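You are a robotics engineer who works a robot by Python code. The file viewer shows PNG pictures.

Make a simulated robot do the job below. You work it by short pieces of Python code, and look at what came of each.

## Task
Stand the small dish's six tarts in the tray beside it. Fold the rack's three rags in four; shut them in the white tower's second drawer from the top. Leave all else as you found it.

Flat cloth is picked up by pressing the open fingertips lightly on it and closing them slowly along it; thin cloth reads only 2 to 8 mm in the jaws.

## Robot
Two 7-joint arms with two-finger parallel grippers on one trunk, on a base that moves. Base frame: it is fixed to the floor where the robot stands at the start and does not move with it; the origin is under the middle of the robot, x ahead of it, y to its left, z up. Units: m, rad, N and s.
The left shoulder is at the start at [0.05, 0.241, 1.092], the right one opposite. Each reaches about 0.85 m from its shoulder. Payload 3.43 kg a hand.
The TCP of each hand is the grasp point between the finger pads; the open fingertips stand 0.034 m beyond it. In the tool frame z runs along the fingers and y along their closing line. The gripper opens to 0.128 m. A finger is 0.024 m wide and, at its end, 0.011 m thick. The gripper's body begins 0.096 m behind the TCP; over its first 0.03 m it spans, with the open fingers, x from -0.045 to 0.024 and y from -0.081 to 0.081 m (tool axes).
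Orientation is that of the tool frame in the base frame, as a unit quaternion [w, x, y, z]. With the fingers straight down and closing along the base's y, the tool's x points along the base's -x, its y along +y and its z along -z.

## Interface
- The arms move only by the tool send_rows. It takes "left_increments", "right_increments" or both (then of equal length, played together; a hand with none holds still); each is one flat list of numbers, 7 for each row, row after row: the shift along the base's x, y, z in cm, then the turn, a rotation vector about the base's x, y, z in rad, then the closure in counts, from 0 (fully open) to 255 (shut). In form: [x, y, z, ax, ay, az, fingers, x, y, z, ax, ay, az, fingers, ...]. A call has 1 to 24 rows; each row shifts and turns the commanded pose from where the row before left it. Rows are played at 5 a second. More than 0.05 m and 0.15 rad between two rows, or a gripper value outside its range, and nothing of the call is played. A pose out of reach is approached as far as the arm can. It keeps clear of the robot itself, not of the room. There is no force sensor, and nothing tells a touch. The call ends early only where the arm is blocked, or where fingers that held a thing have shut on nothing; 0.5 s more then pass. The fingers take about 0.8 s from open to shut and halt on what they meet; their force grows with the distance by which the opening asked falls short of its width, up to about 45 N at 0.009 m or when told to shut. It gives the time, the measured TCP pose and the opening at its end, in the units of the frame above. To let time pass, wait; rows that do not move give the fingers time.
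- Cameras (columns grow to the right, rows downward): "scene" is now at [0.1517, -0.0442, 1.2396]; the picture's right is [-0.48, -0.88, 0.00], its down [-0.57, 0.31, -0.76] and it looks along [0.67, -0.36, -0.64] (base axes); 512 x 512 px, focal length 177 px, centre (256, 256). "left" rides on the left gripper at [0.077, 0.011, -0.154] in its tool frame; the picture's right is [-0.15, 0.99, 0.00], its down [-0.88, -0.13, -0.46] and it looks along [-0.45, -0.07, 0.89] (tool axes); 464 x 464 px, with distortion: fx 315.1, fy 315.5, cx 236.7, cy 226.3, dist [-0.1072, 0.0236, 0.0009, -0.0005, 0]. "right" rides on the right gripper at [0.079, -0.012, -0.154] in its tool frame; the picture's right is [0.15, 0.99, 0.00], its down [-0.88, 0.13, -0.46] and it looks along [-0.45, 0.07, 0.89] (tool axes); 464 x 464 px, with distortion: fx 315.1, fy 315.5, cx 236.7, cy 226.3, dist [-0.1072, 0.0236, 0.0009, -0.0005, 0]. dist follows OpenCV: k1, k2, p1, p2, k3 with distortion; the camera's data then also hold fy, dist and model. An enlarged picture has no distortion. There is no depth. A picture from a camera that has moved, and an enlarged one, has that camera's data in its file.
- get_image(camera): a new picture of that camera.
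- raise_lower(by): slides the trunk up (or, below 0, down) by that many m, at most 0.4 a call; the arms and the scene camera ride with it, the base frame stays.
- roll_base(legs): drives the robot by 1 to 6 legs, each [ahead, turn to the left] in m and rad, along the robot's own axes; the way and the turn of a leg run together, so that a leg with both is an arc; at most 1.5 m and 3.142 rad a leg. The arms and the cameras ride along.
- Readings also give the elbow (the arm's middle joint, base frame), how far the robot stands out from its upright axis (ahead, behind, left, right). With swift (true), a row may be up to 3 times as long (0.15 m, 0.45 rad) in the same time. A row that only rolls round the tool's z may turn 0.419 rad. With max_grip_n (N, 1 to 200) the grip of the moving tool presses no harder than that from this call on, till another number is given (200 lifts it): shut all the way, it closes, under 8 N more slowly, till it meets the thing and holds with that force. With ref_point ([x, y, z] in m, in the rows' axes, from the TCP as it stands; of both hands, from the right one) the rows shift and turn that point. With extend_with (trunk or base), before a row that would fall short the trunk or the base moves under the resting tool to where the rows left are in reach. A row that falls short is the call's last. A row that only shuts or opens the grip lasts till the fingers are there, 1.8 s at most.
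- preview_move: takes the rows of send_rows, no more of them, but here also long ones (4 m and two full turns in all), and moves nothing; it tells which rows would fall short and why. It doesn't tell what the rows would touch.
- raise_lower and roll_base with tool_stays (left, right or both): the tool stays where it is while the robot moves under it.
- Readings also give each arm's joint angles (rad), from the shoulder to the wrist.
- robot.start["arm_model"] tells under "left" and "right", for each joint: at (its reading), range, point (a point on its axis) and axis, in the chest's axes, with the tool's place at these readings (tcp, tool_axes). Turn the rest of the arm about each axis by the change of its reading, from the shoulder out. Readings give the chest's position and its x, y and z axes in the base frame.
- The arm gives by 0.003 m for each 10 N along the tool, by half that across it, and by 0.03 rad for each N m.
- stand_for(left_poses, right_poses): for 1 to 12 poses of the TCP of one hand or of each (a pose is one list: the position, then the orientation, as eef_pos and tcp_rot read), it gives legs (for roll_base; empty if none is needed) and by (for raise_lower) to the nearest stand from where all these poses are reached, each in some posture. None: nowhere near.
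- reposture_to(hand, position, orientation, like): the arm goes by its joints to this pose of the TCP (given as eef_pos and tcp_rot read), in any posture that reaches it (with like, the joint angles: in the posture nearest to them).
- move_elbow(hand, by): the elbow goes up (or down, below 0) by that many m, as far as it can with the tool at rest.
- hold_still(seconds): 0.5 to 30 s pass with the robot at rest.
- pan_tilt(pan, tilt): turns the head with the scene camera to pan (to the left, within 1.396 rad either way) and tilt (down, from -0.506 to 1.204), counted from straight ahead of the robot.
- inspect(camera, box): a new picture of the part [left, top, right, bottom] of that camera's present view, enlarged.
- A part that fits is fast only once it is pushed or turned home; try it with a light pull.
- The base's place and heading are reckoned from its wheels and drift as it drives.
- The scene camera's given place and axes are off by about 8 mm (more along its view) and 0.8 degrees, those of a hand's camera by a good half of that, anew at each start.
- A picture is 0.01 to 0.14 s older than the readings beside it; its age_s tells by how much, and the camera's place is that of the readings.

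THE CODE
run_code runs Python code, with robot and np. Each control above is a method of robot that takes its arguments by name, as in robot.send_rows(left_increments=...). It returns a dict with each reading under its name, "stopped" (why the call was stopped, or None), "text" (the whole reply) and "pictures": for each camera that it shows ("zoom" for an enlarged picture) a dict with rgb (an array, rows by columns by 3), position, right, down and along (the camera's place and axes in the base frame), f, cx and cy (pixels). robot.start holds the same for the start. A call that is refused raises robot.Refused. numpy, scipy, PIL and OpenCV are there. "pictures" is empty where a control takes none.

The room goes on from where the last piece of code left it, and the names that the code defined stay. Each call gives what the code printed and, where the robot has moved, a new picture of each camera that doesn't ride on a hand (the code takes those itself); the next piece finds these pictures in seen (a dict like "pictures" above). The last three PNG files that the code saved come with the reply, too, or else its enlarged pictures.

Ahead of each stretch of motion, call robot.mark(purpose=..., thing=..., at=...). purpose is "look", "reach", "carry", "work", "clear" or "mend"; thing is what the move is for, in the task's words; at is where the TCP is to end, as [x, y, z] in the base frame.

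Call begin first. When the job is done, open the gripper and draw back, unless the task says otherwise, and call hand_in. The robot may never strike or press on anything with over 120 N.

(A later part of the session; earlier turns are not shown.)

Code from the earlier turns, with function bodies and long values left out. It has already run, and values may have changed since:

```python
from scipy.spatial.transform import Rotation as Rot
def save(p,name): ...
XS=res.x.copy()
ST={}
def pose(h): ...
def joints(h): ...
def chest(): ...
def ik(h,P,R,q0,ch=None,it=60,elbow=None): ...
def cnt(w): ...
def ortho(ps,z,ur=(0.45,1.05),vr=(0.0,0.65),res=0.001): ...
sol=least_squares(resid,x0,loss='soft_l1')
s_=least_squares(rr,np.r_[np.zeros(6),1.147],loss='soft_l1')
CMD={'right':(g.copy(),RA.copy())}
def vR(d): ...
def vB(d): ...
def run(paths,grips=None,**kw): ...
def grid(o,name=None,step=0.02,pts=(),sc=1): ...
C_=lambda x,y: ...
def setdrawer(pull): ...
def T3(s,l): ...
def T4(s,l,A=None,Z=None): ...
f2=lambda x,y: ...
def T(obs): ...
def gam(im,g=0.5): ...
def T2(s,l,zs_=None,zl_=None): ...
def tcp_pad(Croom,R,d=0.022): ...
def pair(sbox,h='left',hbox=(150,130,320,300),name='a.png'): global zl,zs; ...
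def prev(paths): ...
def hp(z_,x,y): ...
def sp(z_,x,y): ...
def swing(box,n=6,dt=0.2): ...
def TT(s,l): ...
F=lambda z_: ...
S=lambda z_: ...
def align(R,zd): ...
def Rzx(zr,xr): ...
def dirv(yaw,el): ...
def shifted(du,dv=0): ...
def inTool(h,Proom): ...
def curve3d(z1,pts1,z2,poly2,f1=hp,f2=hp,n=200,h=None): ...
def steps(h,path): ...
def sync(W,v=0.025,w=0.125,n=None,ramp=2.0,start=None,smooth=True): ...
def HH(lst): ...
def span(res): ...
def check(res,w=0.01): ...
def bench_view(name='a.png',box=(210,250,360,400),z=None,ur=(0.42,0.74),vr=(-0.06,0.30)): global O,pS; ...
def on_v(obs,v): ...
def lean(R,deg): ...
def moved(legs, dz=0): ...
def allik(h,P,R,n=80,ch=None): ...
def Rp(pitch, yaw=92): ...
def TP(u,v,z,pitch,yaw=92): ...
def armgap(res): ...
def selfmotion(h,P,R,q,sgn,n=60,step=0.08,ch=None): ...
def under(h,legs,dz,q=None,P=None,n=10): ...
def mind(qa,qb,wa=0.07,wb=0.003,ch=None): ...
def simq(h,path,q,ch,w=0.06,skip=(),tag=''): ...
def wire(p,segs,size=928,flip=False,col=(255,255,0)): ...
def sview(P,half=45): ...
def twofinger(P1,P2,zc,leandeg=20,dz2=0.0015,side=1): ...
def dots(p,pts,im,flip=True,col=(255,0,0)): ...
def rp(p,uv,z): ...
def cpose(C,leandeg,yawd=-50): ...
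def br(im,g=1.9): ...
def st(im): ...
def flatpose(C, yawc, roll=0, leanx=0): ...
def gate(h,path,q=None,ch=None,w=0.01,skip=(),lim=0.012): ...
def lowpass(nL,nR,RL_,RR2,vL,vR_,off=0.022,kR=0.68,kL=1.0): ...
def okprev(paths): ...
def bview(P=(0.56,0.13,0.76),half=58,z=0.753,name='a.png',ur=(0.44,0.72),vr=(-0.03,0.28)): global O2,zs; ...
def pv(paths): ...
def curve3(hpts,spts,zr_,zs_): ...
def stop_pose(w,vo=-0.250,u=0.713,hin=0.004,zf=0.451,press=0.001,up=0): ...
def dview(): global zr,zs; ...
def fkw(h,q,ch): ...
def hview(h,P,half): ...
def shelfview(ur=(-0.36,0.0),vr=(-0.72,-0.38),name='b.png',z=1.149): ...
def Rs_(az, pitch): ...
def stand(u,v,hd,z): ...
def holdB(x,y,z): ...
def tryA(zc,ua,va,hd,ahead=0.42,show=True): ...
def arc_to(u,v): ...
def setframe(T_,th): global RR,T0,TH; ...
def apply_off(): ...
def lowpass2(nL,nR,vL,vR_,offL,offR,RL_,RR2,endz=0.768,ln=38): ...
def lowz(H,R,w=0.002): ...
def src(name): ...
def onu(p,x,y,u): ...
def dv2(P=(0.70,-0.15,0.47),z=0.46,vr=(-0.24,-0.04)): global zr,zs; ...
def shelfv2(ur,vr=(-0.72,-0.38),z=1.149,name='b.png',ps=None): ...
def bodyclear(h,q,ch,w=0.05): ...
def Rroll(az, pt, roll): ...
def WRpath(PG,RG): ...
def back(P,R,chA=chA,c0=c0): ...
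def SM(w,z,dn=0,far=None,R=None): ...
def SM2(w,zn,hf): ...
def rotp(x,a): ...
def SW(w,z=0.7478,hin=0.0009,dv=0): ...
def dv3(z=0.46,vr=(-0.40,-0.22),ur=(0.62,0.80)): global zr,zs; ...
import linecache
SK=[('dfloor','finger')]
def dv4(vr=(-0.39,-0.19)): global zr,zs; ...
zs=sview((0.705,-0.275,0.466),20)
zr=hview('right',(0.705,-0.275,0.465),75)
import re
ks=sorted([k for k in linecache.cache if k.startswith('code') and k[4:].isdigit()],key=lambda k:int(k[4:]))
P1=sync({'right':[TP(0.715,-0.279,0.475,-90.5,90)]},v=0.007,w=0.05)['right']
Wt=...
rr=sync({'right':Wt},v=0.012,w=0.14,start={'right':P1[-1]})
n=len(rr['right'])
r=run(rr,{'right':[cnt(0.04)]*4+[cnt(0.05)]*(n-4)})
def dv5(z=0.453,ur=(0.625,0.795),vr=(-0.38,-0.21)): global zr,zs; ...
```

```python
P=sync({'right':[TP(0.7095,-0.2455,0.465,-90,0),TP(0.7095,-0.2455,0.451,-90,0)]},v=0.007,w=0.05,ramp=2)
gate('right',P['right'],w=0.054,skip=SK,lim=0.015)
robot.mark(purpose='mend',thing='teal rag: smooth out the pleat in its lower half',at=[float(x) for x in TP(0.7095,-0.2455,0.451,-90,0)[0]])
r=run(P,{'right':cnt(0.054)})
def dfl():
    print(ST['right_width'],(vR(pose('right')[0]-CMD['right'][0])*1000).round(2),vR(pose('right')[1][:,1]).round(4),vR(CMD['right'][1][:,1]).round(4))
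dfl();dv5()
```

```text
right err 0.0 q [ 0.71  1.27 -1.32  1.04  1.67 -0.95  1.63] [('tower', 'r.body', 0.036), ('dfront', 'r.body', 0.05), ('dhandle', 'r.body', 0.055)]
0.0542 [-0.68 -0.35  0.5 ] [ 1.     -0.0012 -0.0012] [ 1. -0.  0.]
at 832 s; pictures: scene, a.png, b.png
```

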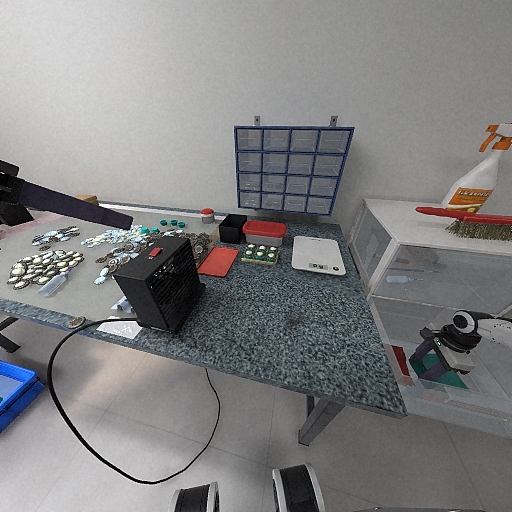

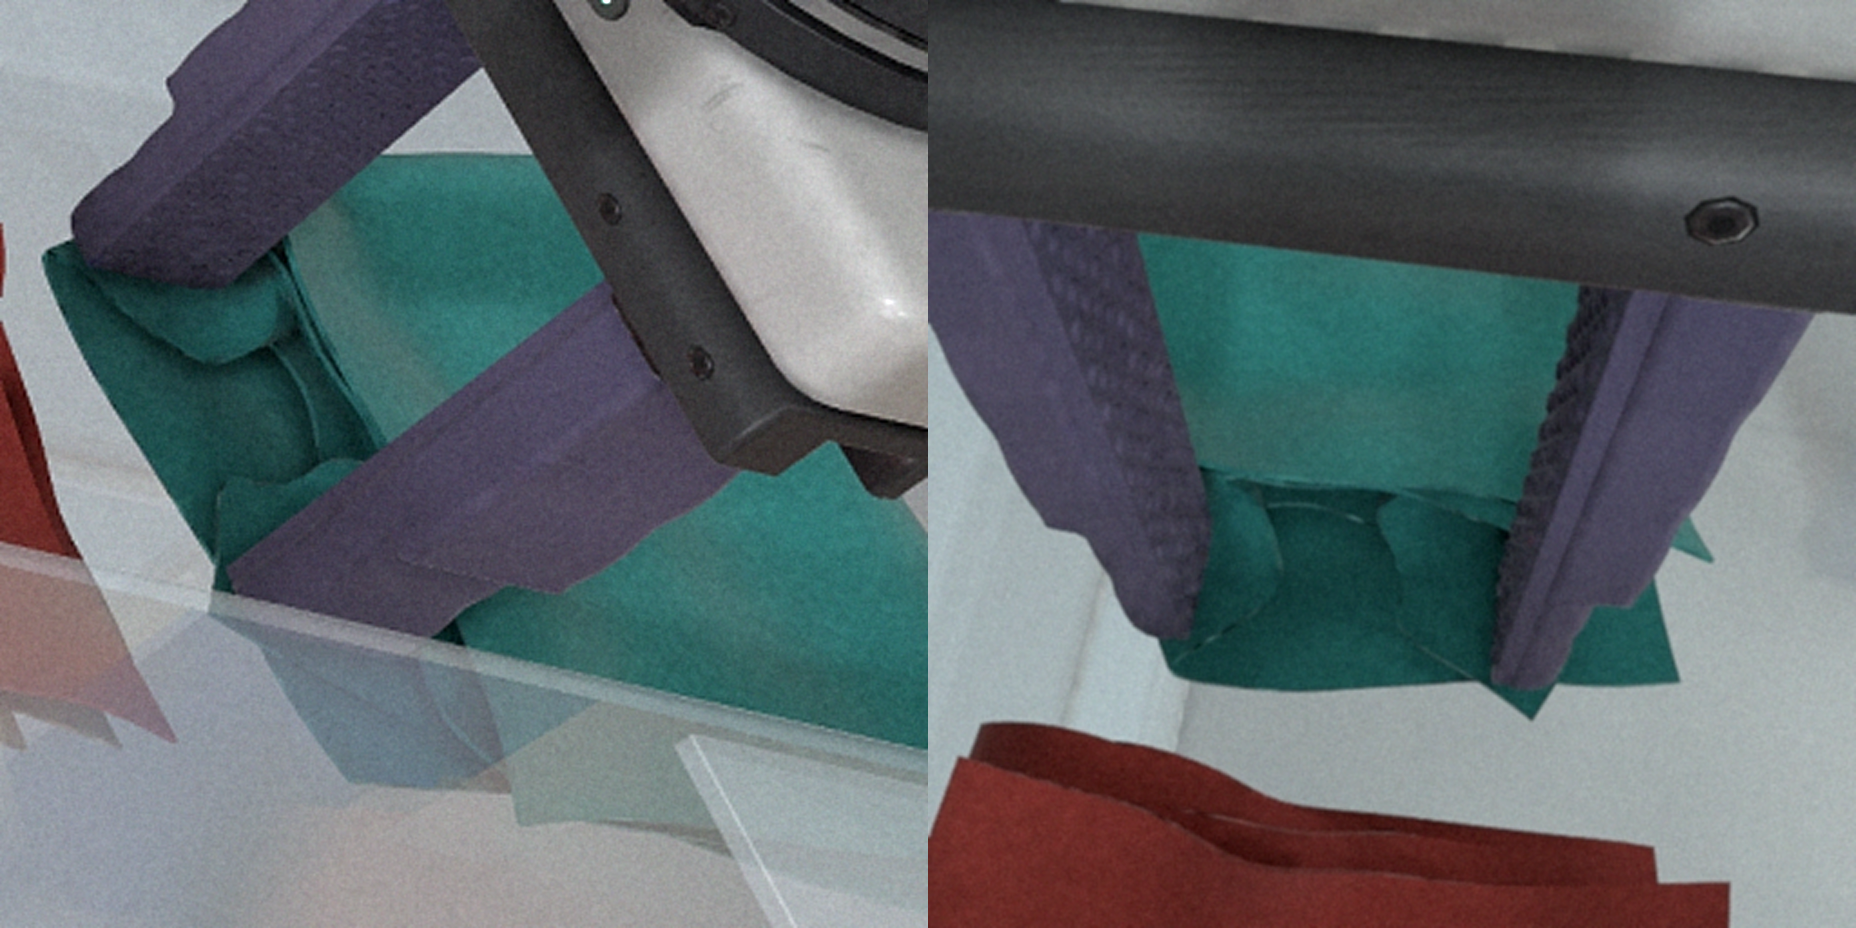

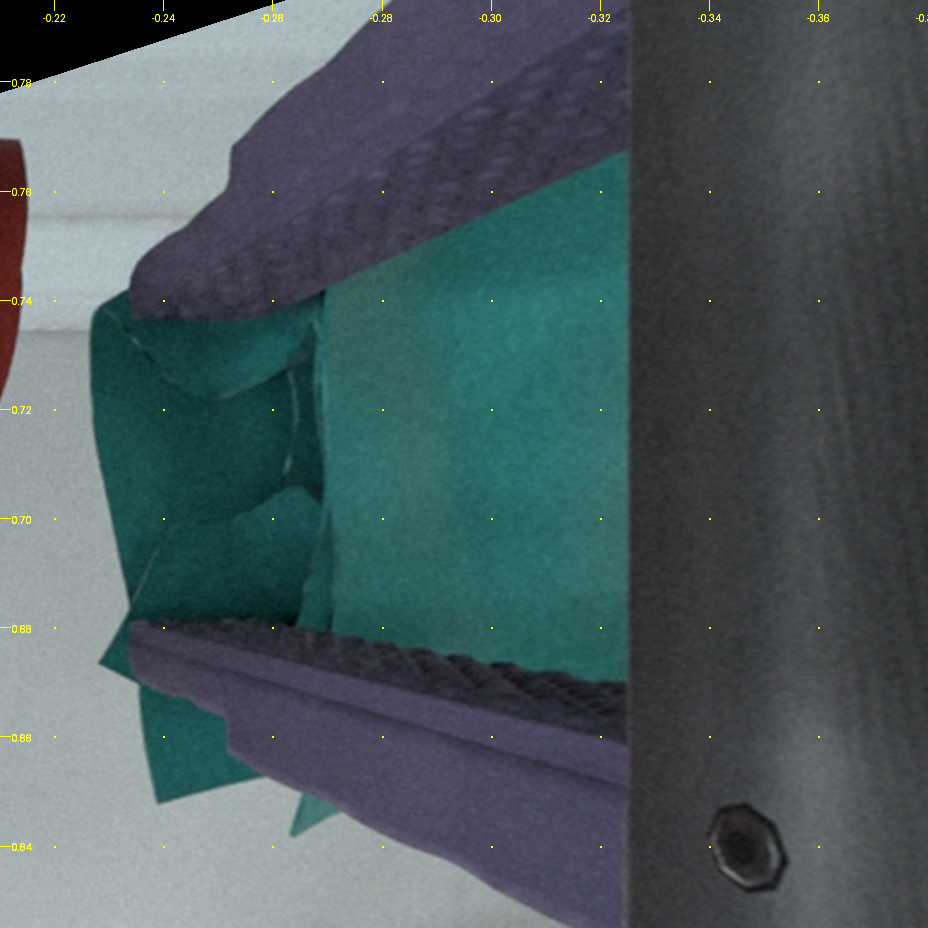

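```python
def SP(un,uf,z=0.450,v=-0.2455,yaw=0): return TP((un+uf)/2,v,z,-90,yaw)
st=[(0.6825,0.7365),(0.6825,0.7365),(0.6795,0.7385),(0.6765,0.7405),(0.6735,0.7425),(0.6705,0.7445)]
P=[SP(a,b) for a,b in st];ws=[b-a for a,b in st];ws=ws[1:]+ws[-1:]
r=run({'right':P},{'right':[cnt(w) for w in ws]});dfl();dv5()
```

```text
0.0741 [ 0.25 -0.31  0.8 ] [ 1.     -0.0012 -0.0023] [ 1. -0.  0.]
at 833 s; pictures: scene, a.png, b.png
```

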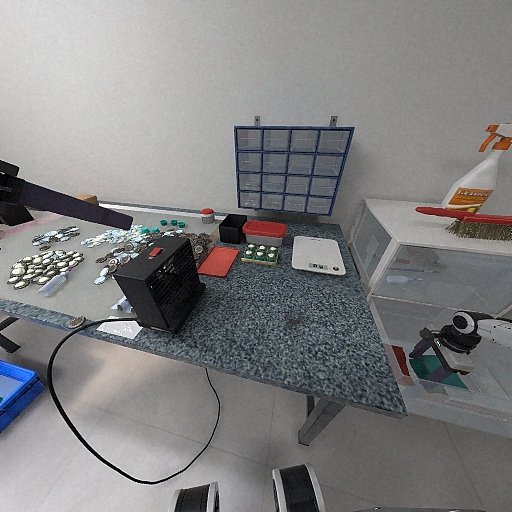

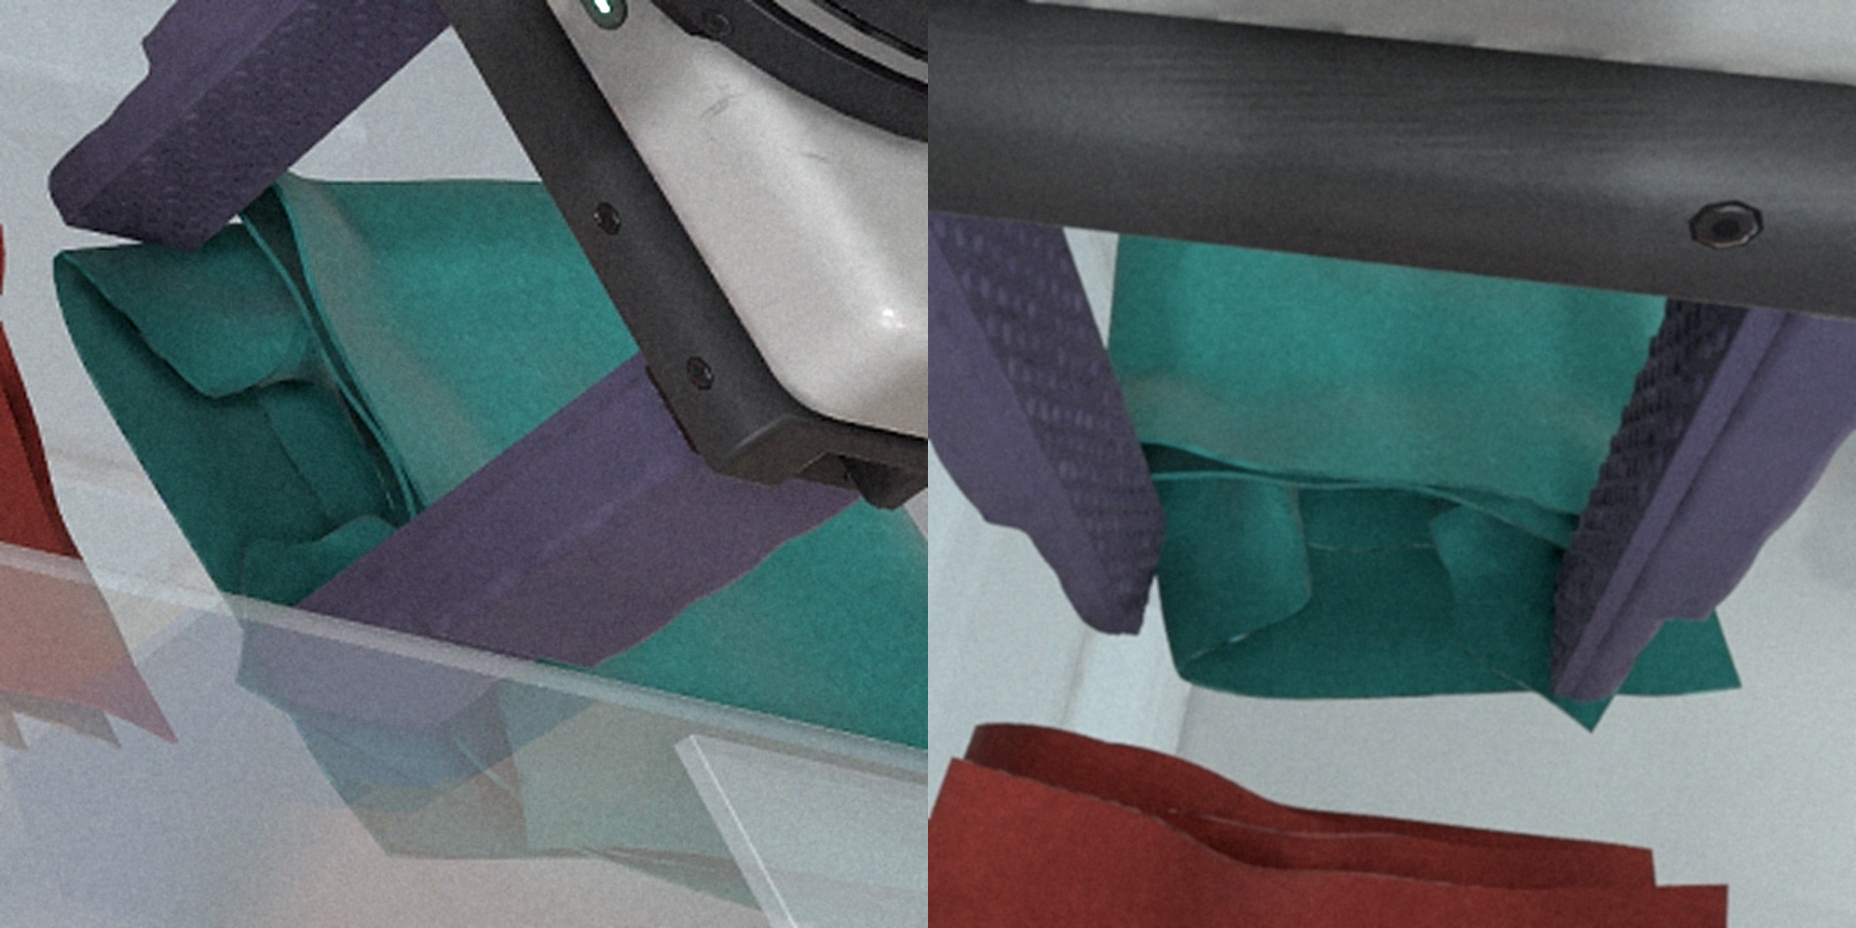

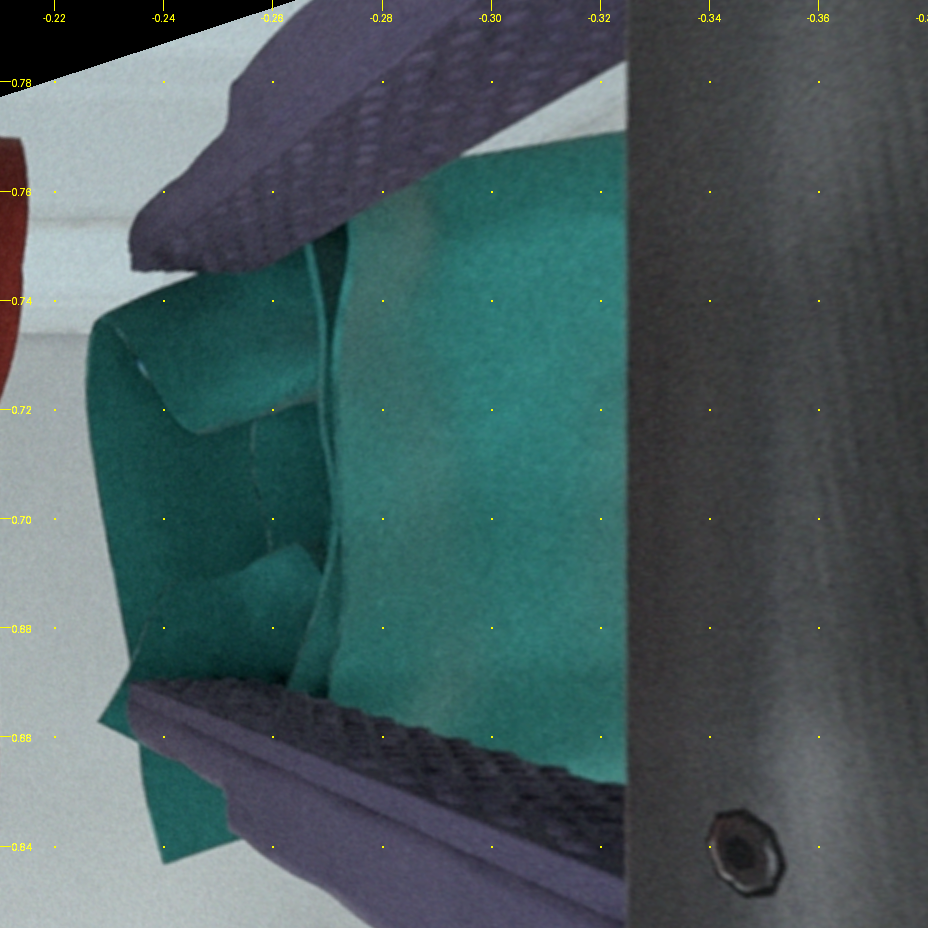

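```python
def PN(Fp,Np,zf,zn):
    Fp=np.array(Fp,float);Np=np.array(Np,float);d=Fp-Np;L=np.linalg.norm(d);yaw=np.degrees(np.arctan2(d[1],d[0]))
    R=Rp(-90,yaw);a=(zn-zf)/L   # far finger lower
    R=Rot.from_rotvec(vB(np.cross([0,0,1],[d[0]/L,d[1]/L,0]))*a).as_matrix()@R
    c=np.r_[(Fp+Np)/2,(zf+zn)/2];return (tcp_pad(c,R,0.034),R),L-0.011
Fp=(0.706,-0.2295);Np=(0.667,-0.2445)
x,w=PN(Fp,Np,0.4492,0.4508);print(w,vR(x[1][:,1]).round(4))
up1=SP(0.6705,0.7445,z=0.468)
mid=PN((0.722,-0.236),(0.666,-0.245),0.470,0.470);hov=PN(Fp,Np,0.465,0.466)
P=[SP(0.6705,0.7445,z=0.455),SP(0.6705,0.7445,z=0.464),PN((0.742,-0.243),(0.665,-0.2455),0.470,0.470)[0],mid[0],PN((0.712,-0.232),(0.6665,-0.2447),0.469,0.469)[0],hov[0],PN(Fp,Np,0.459,0.4606)[0],PN(Fp,Np,0.4535,0.4551)[0],PN(Fp,Np,0.4505,0.4521)[0],x]
G=[cnt(0.074),cnt(0.066),cnt(0.046),cnt(0.036)]+[cnt(w)]*6
gate('right',P,w=0.06,skip=SK,lim=0.015);okprev({'right':P})
r=run({'right':P},{'right':G});dfl();dv5()
```

```text
0.030785164831552286 [ 0.9327  0.3587 -0.0383]
right err 0.0 q [ 0.69  1.31 -1.33  1.15  1.63 -0.96  1.35] [('dfront', 'r.body', 0.031), ('dhandle', 'r.body', 0.036), ('tower', 'r.body', 0.045)]
every row is in reach
0.0309 [-0.4  -0.21  0.72] [ 0.9323  0.3595 -0.0396] [ 0.9327  0.3587 -0.0383]
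at 836 s; pictures: scene, a.png, b.png
```

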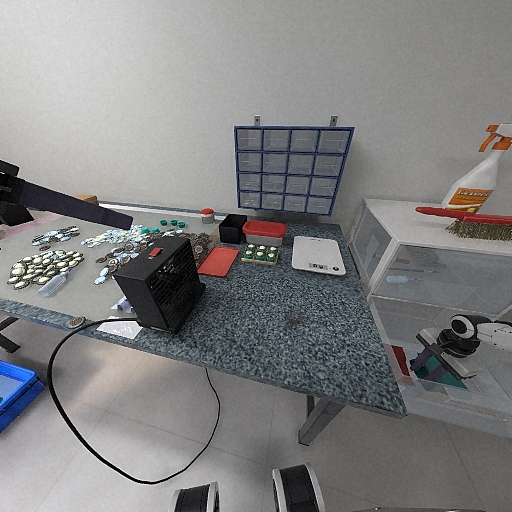

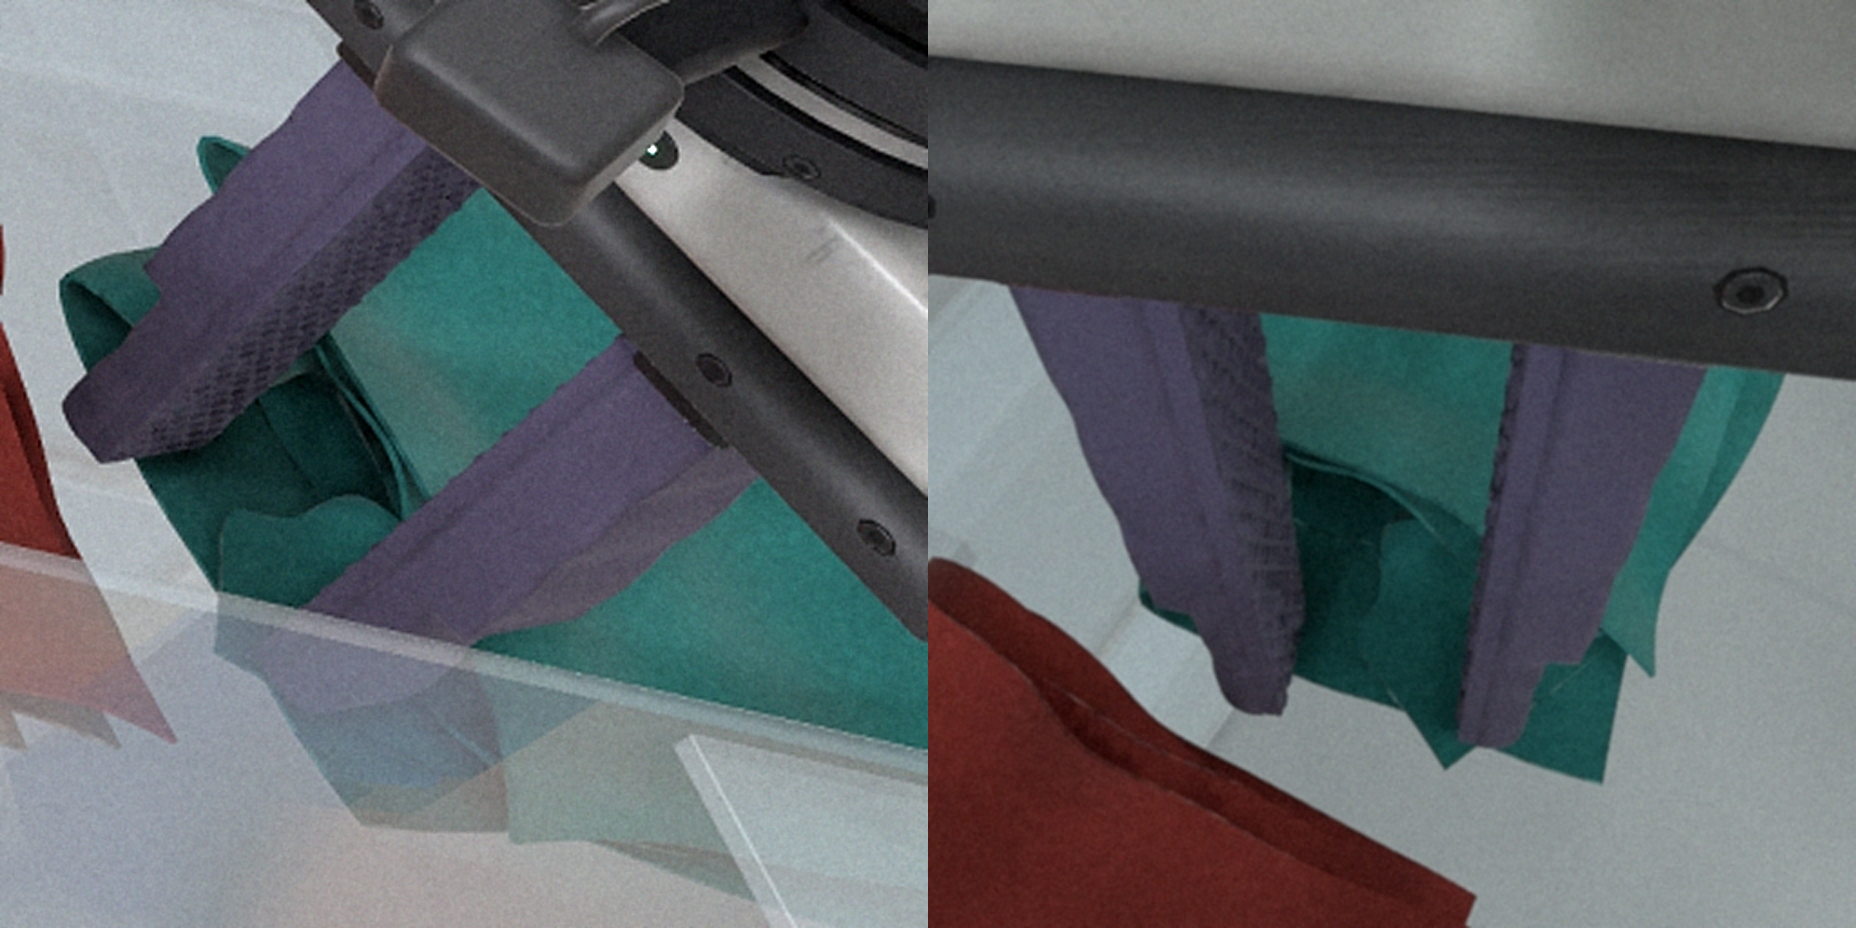

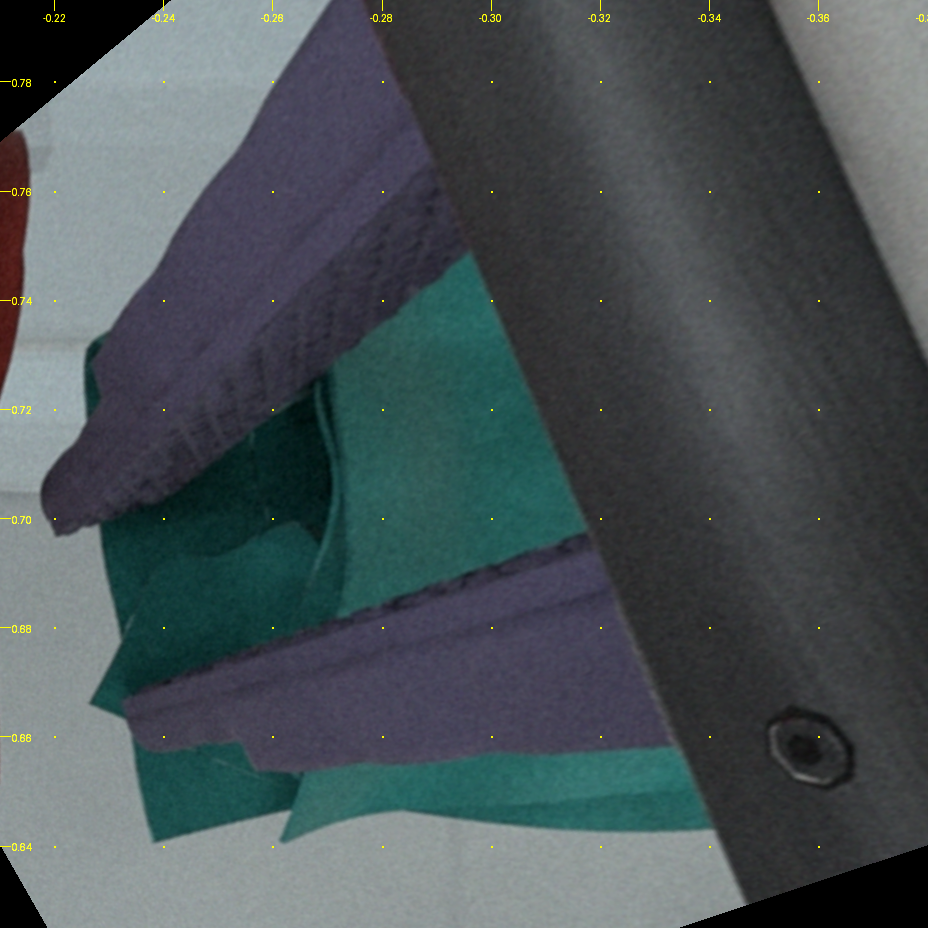

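```python
r=run({'right':[PN(Fp,Np,0.4478,0.4506)[0]]});dfl()
dv=vR(pose('right')[1][:,1])[2]-vR(CMD['right'][1][:,1])[2];print(dv)
if dv>-0.0005:
    Ns=[(0.667,-0.2445),(0.664,-0.2448),(0.661,-0.2451),(0.658,-0.2454),(0.655,-0.2457)]
    X=[PN(Fp,n_,0.4478,0.4506) for n_ in Ns];ws=[x[1] for x in X];ws=ws[1:]+ws[-1:]
    r=run({'right':[x[0] for x in X]},{'right':[cnt(w) for w in ws]});dfl()
dv5()
```

```text
right off by mm [-0.4 -0.5  2. ]
0.0308 [-0.39 -0.45  1.98] [ 0.9316  0.3575 -0.0651] [ 0.9313  0.3582 -0.067 ]
0.0018270506052867064
right off by mm [ 0.1 -0.7  1.9]
0.043 [ 0.08 -0.74  1.95] [ 0.9532  0.2979 -0.0522] [ 0.9518  0.3023 -0.0523]
Traceback (most recent call last):
  File "code471", line 8, in <module>
    dv5()
    ~~~^^
  File "code467", line 12, in dv5
    zs=sview((0.705,-0.28,0.465),26);zr=hview('right',(0.705,-0.275,0.455),125)
  File "code215", line 5, in sview
    pS=fS(img('scene'));x,y=proj(pS,toB(np.array(P,float)))[0];return fS(zoom('scene',(int(x-half),int(y-half),int(x+half),int(y+half))))
  File "code43", line 4, in <lambda>
    fS=lambda p:fix(p,X['scene']);fL=lambda p:fix(p,X['left']);fR=lambda p:fix(p,X['right'])
                      ~^^^^^^^^^
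TypeError: list indices must be integers or slices, not str
at 838 s; pictures: scene
```

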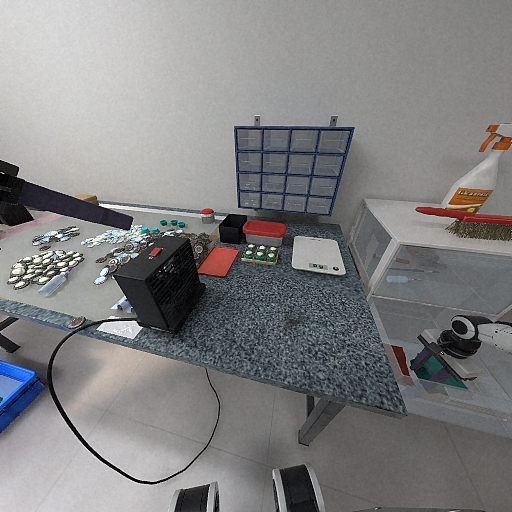

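```python
Xs=X
print(src('fix'))
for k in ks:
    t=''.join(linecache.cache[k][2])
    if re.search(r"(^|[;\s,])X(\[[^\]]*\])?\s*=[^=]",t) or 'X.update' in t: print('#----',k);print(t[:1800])
```

```text
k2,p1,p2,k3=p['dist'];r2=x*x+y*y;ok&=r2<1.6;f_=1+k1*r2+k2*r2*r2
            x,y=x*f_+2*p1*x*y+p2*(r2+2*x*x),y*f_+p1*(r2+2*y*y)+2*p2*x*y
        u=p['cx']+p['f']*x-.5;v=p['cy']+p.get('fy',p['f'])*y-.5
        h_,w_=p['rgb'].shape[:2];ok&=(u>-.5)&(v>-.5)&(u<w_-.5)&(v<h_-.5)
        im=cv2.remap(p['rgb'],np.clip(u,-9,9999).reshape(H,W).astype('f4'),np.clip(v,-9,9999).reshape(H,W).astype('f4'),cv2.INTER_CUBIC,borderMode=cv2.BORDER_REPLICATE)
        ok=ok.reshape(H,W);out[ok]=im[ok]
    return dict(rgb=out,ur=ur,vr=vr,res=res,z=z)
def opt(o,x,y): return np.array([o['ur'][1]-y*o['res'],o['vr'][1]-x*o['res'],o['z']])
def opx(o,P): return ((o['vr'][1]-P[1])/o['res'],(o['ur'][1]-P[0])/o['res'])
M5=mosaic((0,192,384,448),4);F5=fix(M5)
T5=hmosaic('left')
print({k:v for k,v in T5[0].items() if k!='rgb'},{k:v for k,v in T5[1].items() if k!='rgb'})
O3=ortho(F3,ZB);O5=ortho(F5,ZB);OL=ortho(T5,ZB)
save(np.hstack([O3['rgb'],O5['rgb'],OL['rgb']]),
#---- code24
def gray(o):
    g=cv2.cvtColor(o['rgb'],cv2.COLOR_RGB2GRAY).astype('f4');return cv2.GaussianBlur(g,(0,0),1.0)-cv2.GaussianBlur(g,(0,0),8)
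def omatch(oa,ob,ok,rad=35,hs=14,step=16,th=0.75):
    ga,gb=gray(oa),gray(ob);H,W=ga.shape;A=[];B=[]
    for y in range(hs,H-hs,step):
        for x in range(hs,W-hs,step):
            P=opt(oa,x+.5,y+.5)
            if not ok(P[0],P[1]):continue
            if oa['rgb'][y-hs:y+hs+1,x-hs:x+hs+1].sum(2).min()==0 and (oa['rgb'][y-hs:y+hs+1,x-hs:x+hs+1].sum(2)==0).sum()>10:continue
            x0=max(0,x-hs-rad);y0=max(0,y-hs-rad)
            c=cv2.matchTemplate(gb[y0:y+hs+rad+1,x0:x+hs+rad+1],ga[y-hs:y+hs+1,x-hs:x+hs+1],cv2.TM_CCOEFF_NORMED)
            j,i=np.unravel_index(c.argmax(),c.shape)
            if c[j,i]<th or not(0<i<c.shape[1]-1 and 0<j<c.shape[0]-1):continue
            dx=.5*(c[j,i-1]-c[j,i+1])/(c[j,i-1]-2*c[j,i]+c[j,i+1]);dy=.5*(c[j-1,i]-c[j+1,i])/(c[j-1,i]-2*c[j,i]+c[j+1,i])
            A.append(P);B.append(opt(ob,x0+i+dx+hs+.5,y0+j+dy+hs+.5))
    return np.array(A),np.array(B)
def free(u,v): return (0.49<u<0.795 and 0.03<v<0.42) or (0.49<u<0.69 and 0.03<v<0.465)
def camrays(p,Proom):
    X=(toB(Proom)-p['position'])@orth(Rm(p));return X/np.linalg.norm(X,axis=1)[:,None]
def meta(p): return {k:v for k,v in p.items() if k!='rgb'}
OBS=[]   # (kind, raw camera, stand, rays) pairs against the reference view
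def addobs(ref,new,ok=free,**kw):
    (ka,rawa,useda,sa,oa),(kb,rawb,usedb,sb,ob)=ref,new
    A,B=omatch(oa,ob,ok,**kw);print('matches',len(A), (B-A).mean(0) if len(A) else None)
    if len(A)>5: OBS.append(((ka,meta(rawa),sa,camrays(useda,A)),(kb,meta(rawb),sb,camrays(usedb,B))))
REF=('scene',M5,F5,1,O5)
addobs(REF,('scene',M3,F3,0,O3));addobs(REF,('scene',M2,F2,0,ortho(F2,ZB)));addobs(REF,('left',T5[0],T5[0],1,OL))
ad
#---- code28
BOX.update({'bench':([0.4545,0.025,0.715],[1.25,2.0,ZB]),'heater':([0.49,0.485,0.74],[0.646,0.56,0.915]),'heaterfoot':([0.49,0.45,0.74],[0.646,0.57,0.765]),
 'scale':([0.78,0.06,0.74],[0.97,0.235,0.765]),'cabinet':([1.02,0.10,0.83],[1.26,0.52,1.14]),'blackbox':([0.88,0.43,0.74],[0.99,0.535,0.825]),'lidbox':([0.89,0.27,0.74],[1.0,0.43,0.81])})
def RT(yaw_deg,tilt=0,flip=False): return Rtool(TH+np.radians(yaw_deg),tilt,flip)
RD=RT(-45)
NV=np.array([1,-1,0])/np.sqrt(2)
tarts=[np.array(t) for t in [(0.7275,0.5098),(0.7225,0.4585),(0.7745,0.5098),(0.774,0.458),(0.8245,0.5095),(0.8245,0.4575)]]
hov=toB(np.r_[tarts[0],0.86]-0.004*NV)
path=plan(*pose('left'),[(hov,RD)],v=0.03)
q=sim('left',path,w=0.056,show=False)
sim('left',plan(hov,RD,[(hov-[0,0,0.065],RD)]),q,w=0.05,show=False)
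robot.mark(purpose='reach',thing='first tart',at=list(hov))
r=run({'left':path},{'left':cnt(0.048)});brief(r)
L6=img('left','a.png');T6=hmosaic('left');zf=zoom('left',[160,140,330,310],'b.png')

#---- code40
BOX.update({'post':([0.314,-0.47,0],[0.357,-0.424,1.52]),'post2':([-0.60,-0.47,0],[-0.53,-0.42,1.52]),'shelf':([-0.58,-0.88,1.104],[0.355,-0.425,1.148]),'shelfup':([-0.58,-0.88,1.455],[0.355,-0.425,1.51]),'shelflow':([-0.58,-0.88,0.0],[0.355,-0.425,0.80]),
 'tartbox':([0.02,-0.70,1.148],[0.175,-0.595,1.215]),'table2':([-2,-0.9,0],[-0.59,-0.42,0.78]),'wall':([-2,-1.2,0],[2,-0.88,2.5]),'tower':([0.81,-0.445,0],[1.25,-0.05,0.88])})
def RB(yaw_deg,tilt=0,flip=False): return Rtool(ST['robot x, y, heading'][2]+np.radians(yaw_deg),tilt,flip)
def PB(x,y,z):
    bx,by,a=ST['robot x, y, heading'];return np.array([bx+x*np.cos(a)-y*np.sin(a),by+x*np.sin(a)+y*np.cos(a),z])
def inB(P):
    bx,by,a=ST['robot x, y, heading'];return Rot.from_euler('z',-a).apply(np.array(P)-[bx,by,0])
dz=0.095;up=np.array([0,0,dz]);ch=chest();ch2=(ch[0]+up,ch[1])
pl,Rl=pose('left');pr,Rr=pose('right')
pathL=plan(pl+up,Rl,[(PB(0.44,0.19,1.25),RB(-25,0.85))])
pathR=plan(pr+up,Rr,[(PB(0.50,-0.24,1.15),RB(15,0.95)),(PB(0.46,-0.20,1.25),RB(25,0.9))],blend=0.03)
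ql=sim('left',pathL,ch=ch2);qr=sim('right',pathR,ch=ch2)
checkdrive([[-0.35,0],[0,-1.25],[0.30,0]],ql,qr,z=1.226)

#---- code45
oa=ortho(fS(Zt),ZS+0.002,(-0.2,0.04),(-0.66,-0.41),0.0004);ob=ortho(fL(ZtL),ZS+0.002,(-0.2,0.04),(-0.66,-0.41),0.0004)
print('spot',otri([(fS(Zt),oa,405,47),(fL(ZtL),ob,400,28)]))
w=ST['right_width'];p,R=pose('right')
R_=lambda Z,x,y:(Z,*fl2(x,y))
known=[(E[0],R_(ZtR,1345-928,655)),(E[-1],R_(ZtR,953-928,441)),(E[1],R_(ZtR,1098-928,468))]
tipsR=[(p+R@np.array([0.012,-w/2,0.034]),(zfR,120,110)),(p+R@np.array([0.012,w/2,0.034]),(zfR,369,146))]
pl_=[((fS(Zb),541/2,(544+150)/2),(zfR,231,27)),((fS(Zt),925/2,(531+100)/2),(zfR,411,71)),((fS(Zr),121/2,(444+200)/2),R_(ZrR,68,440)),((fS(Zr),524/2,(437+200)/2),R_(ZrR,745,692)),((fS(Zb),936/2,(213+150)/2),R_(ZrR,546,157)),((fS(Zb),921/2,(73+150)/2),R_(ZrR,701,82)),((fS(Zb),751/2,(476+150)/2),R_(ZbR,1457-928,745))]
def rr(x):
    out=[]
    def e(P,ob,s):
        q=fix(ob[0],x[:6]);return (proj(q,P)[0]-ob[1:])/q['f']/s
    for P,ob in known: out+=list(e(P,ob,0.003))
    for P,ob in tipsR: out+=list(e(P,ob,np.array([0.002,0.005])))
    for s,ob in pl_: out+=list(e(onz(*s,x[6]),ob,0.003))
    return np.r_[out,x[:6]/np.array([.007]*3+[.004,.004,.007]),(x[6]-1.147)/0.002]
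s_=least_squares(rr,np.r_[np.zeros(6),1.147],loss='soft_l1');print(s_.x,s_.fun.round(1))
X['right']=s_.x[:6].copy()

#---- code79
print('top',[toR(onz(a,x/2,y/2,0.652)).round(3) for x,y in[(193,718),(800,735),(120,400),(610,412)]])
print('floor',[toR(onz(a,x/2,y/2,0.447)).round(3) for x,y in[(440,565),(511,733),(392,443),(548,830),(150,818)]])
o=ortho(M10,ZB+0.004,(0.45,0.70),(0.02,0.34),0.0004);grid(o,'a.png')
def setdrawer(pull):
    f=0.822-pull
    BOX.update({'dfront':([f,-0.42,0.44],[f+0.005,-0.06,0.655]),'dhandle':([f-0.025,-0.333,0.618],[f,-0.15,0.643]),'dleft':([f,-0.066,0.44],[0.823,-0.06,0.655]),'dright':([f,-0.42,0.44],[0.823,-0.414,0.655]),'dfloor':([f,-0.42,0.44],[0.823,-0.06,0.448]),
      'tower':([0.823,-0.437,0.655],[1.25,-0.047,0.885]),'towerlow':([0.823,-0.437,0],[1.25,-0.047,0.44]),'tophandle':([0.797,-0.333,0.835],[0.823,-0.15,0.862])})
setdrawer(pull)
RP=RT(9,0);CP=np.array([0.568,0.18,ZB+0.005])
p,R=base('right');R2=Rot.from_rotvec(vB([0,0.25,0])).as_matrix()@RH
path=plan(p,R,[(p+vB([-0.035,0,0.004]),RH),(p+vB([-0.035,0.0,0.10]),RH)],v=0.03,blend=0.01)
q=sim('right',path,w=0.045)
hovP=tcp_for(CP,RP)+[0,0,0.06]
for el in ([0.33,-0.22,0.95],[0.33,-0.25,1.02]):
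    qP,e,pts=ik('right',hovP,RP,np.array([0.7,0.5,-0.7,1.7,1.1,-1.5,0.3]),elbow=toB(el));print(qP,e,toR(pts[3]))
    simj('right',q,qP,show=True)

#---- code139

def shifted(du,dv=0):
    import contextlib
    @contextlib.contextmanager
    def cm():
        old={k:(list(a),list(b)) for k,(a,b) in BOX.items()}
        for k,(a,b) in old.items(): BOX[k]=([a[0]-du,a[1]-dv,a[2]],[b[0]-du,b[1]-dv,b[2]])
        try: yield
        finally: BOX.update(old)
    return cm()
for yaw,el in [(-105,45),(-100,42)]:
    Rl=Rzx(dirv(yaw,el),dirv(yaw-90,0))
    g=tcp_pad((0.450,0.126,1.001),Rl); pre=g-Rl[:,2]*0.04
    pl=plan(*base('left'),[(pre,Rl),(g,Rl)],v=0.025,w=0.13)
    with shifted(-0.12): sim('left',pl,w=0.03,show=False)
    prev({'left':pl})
at 838 s; pictures: none, as the robot has not moved
```

```python
print(src('fix'))
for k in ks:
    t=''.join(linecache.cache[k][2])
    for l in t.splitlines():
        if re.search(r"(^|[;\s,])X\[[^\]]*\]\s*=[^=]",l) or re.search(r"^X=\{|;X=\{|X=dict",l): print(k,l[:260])
import gc
c=[o for o in gc.get_objects() if isinstance(o,dict) and set(o.keys())=={'scene','left','right'} and all(isinstance(v,np.ndarray) for v in o.values())]
print(c)
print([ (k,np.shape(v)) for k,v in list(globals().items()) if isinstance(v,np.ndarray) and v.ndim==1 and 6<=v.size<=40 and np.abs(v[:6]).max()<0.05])
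print(zr.keys())
```

```text
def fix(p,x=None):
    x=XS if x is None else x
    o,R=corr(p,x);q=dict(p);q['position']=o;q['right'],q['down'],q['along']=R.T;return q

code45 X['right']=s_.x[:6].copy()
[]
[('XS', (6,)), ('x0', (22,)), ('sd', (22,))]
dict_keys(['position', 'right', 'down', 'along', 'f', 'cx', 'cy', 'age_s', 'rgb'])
at 838 s; pictures: none, as the robot has not moved
```

```python
print(src('corr'))
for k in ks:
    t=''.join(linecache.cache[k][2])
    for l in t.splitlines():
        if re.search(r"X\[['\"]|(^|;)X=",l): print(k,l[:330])
print(XS)
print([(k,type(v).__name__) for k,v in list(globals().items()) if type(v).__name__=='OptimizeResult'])
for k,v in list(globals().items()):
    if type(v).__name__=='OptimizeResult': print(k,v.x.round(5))
```

```text
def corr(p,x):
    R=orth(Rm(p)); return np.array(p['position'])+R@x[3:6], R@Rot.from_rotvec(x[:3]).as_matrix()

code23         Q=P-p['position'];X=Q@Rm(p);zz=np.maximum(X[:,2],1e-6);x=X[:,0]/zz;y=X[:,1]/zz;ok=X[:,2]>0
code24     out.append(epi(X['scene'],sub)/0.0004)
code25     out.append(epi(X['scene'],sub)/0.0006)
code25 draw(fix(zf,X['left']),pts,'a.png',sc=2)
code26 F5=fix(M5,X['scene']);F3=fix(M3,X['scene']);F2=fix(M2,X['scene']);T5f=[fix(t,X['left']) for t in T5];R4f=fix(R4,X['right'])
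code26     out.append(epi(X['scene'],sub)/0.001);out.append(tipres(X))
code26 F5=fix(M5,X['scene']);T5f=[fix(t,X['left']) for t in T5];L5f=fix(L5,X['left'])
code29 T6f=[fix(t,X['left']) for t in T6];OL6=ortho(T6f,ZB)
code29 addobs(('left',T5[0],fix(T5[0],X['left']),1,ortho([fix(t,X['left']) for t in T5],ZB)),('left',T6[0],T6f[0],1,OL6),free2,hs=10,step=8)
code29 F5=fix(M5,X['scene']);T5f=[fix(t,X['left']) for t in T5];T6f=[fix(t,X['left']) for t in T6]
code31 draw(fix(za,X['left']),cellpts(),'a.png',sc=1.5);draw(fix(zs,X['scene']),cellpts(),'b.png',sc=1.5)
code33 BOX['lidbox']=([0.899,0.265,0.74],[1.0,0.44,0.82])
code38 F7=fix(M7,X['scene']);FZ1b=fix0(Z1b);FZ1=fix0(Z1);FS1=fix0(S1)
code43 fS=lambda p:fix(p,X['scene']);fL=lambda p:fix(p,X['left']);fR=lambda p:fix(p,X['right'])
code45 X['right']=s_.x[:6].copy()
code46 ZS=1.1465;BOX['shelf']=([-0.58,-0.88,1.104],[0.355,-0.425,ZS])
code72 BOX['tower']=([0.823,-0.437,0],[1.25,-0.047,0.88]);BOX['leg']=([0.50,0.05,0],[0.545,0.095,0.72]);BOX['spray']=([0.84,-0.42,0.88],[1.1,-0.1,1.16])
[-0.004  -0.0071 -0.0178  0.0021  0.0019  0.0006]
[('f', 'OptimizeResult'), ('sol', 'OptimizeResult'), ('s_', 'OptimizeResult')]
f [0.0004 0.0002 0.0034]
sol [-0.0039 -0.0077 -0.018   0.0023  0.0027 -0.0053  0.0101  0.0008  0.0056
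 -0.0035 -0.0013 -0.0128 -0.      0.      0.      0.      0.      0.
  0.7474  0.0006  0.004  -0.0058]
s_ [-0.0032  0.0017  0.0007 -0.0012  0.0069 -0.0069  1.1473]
at 838 s; pictures: none, as the robot has not moved
```

```python
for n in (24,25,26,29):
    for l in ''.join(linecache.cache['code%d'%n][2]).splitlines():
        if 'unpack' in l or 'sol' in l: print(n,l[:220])
zs_old=zs
X={'scene':sol.x[:6].copy(),'left':sol.x[6:12].copy(),'right':s_.x[:6].copy()}
zn=sview((0.705,-0.28,0.465),26)
print((np.array(zn['position'])-zs_old['position']).round(4),(np.array(zn['along'])-zs_old['along']).round(4),(np.array(zn['right'])-zs_old['right']).round(4))
dv5()
```

```text
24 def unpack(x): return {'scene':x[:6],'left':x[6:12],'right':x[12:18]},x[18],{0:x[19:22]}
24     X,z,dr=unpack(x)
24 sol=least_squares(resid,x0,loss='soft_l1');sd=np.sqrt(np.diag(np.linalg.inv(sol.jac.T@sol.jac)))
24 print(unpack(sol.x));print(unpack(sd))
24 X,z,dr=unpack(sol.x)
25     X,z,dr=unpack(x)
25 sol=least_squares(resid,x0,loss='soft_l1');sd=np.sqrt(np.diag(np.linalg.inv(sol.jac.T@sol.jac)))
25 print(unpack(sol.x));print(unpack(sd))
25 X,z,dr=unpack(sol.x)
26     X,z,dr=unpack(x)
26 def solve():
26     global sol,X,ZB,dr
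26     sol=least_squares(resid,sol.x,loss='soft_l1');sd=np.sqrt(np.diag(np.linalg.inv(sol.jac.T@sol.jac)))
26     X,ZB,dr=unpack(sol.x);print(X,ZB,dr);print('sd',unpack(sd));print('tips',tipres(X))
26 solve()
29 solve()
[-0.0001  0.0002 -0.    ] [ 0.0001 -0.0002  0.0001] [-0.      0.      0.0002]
at 838 s; pictures: a.png, b.png
```

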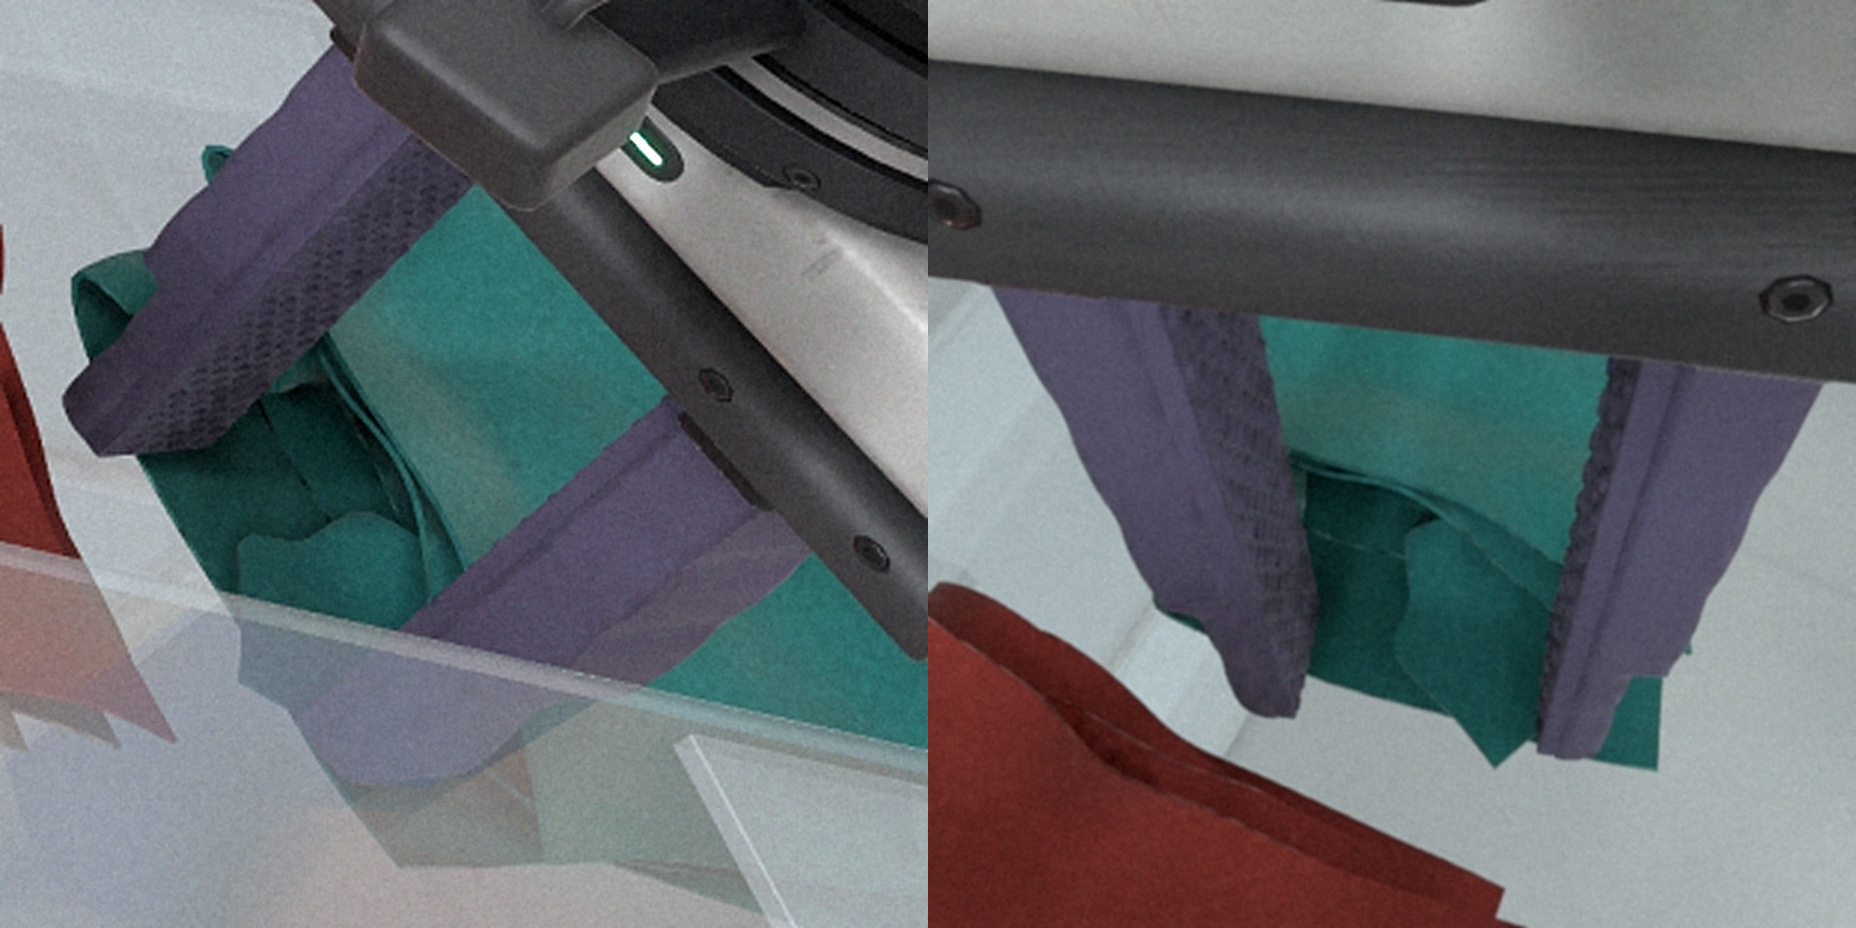

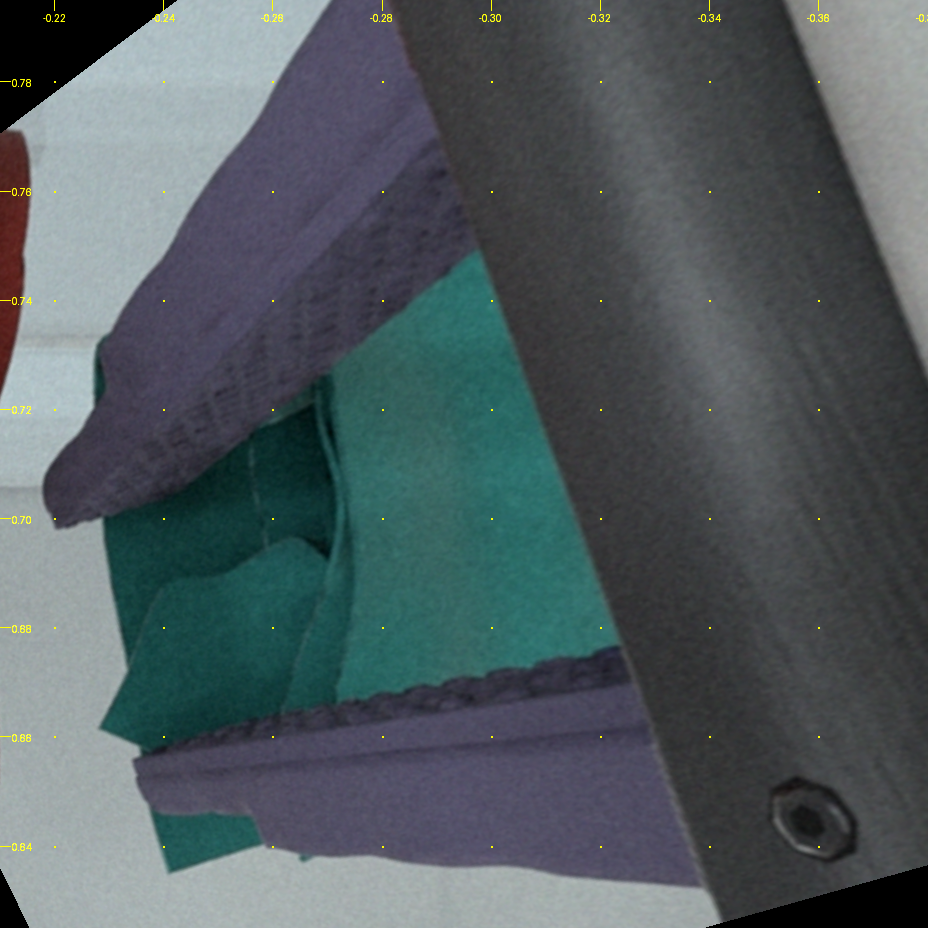

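```python
F0=(0.706,-0.2295);N0=(0.655,-0.2457);Fp=(0.7105,-0.243);Np=(0.6975,-0.2445)
def mixp(a,b,t): return tuple(np.array(a)*(1-t)+np.array(b)*t)
seq=[(0,0.455,0.457),(0.05,0.466,0.467),(0.35,0.470,0.470),(0.7,0.470,0.470),(1,0.469,0.469),(1,0.467,0.4672),(1,0.463,0.4635)]
XX=[PN(mixp(F0,Fp,t),mixp(N0,Np,t),zf,zn) for t,zf,zn in seq];ws=[x[1] for x in XX];ws=ws[1:]+ws[-1:];print(np.round(ws,4))
ws[0]=0.043
P=[x[0] for x in XX]
gate('right',P,w=0.04,skip=SK,lim=0.015);okprev({'right':P})
r=run({'right':P},{'right':[cnt(w) for w in ws]});dfl();dv5()
```

```text
[0.0405 0.0283 0.0141 0.0021 0.0021 0.0021 0.0021]
right err 0.0 q [ 0.71  1.28 -1.28  1.06  1.64 -1.03  1.53] [('dfront', 'r.body', 0.026), ('dhandle', 'r.body', 0.031), ('tower', 'r.body', 0.042)]
every row is in reach
right off by mm [-0.7 -0.9  0.8]
0.0109 [-0.67 -0.88  0.77] [ 0.9932  0.1084 -0.0421] [ 0.9927  0.1145 -0.0382]
at 840 s; pictures: scene, a.png, b.png
```

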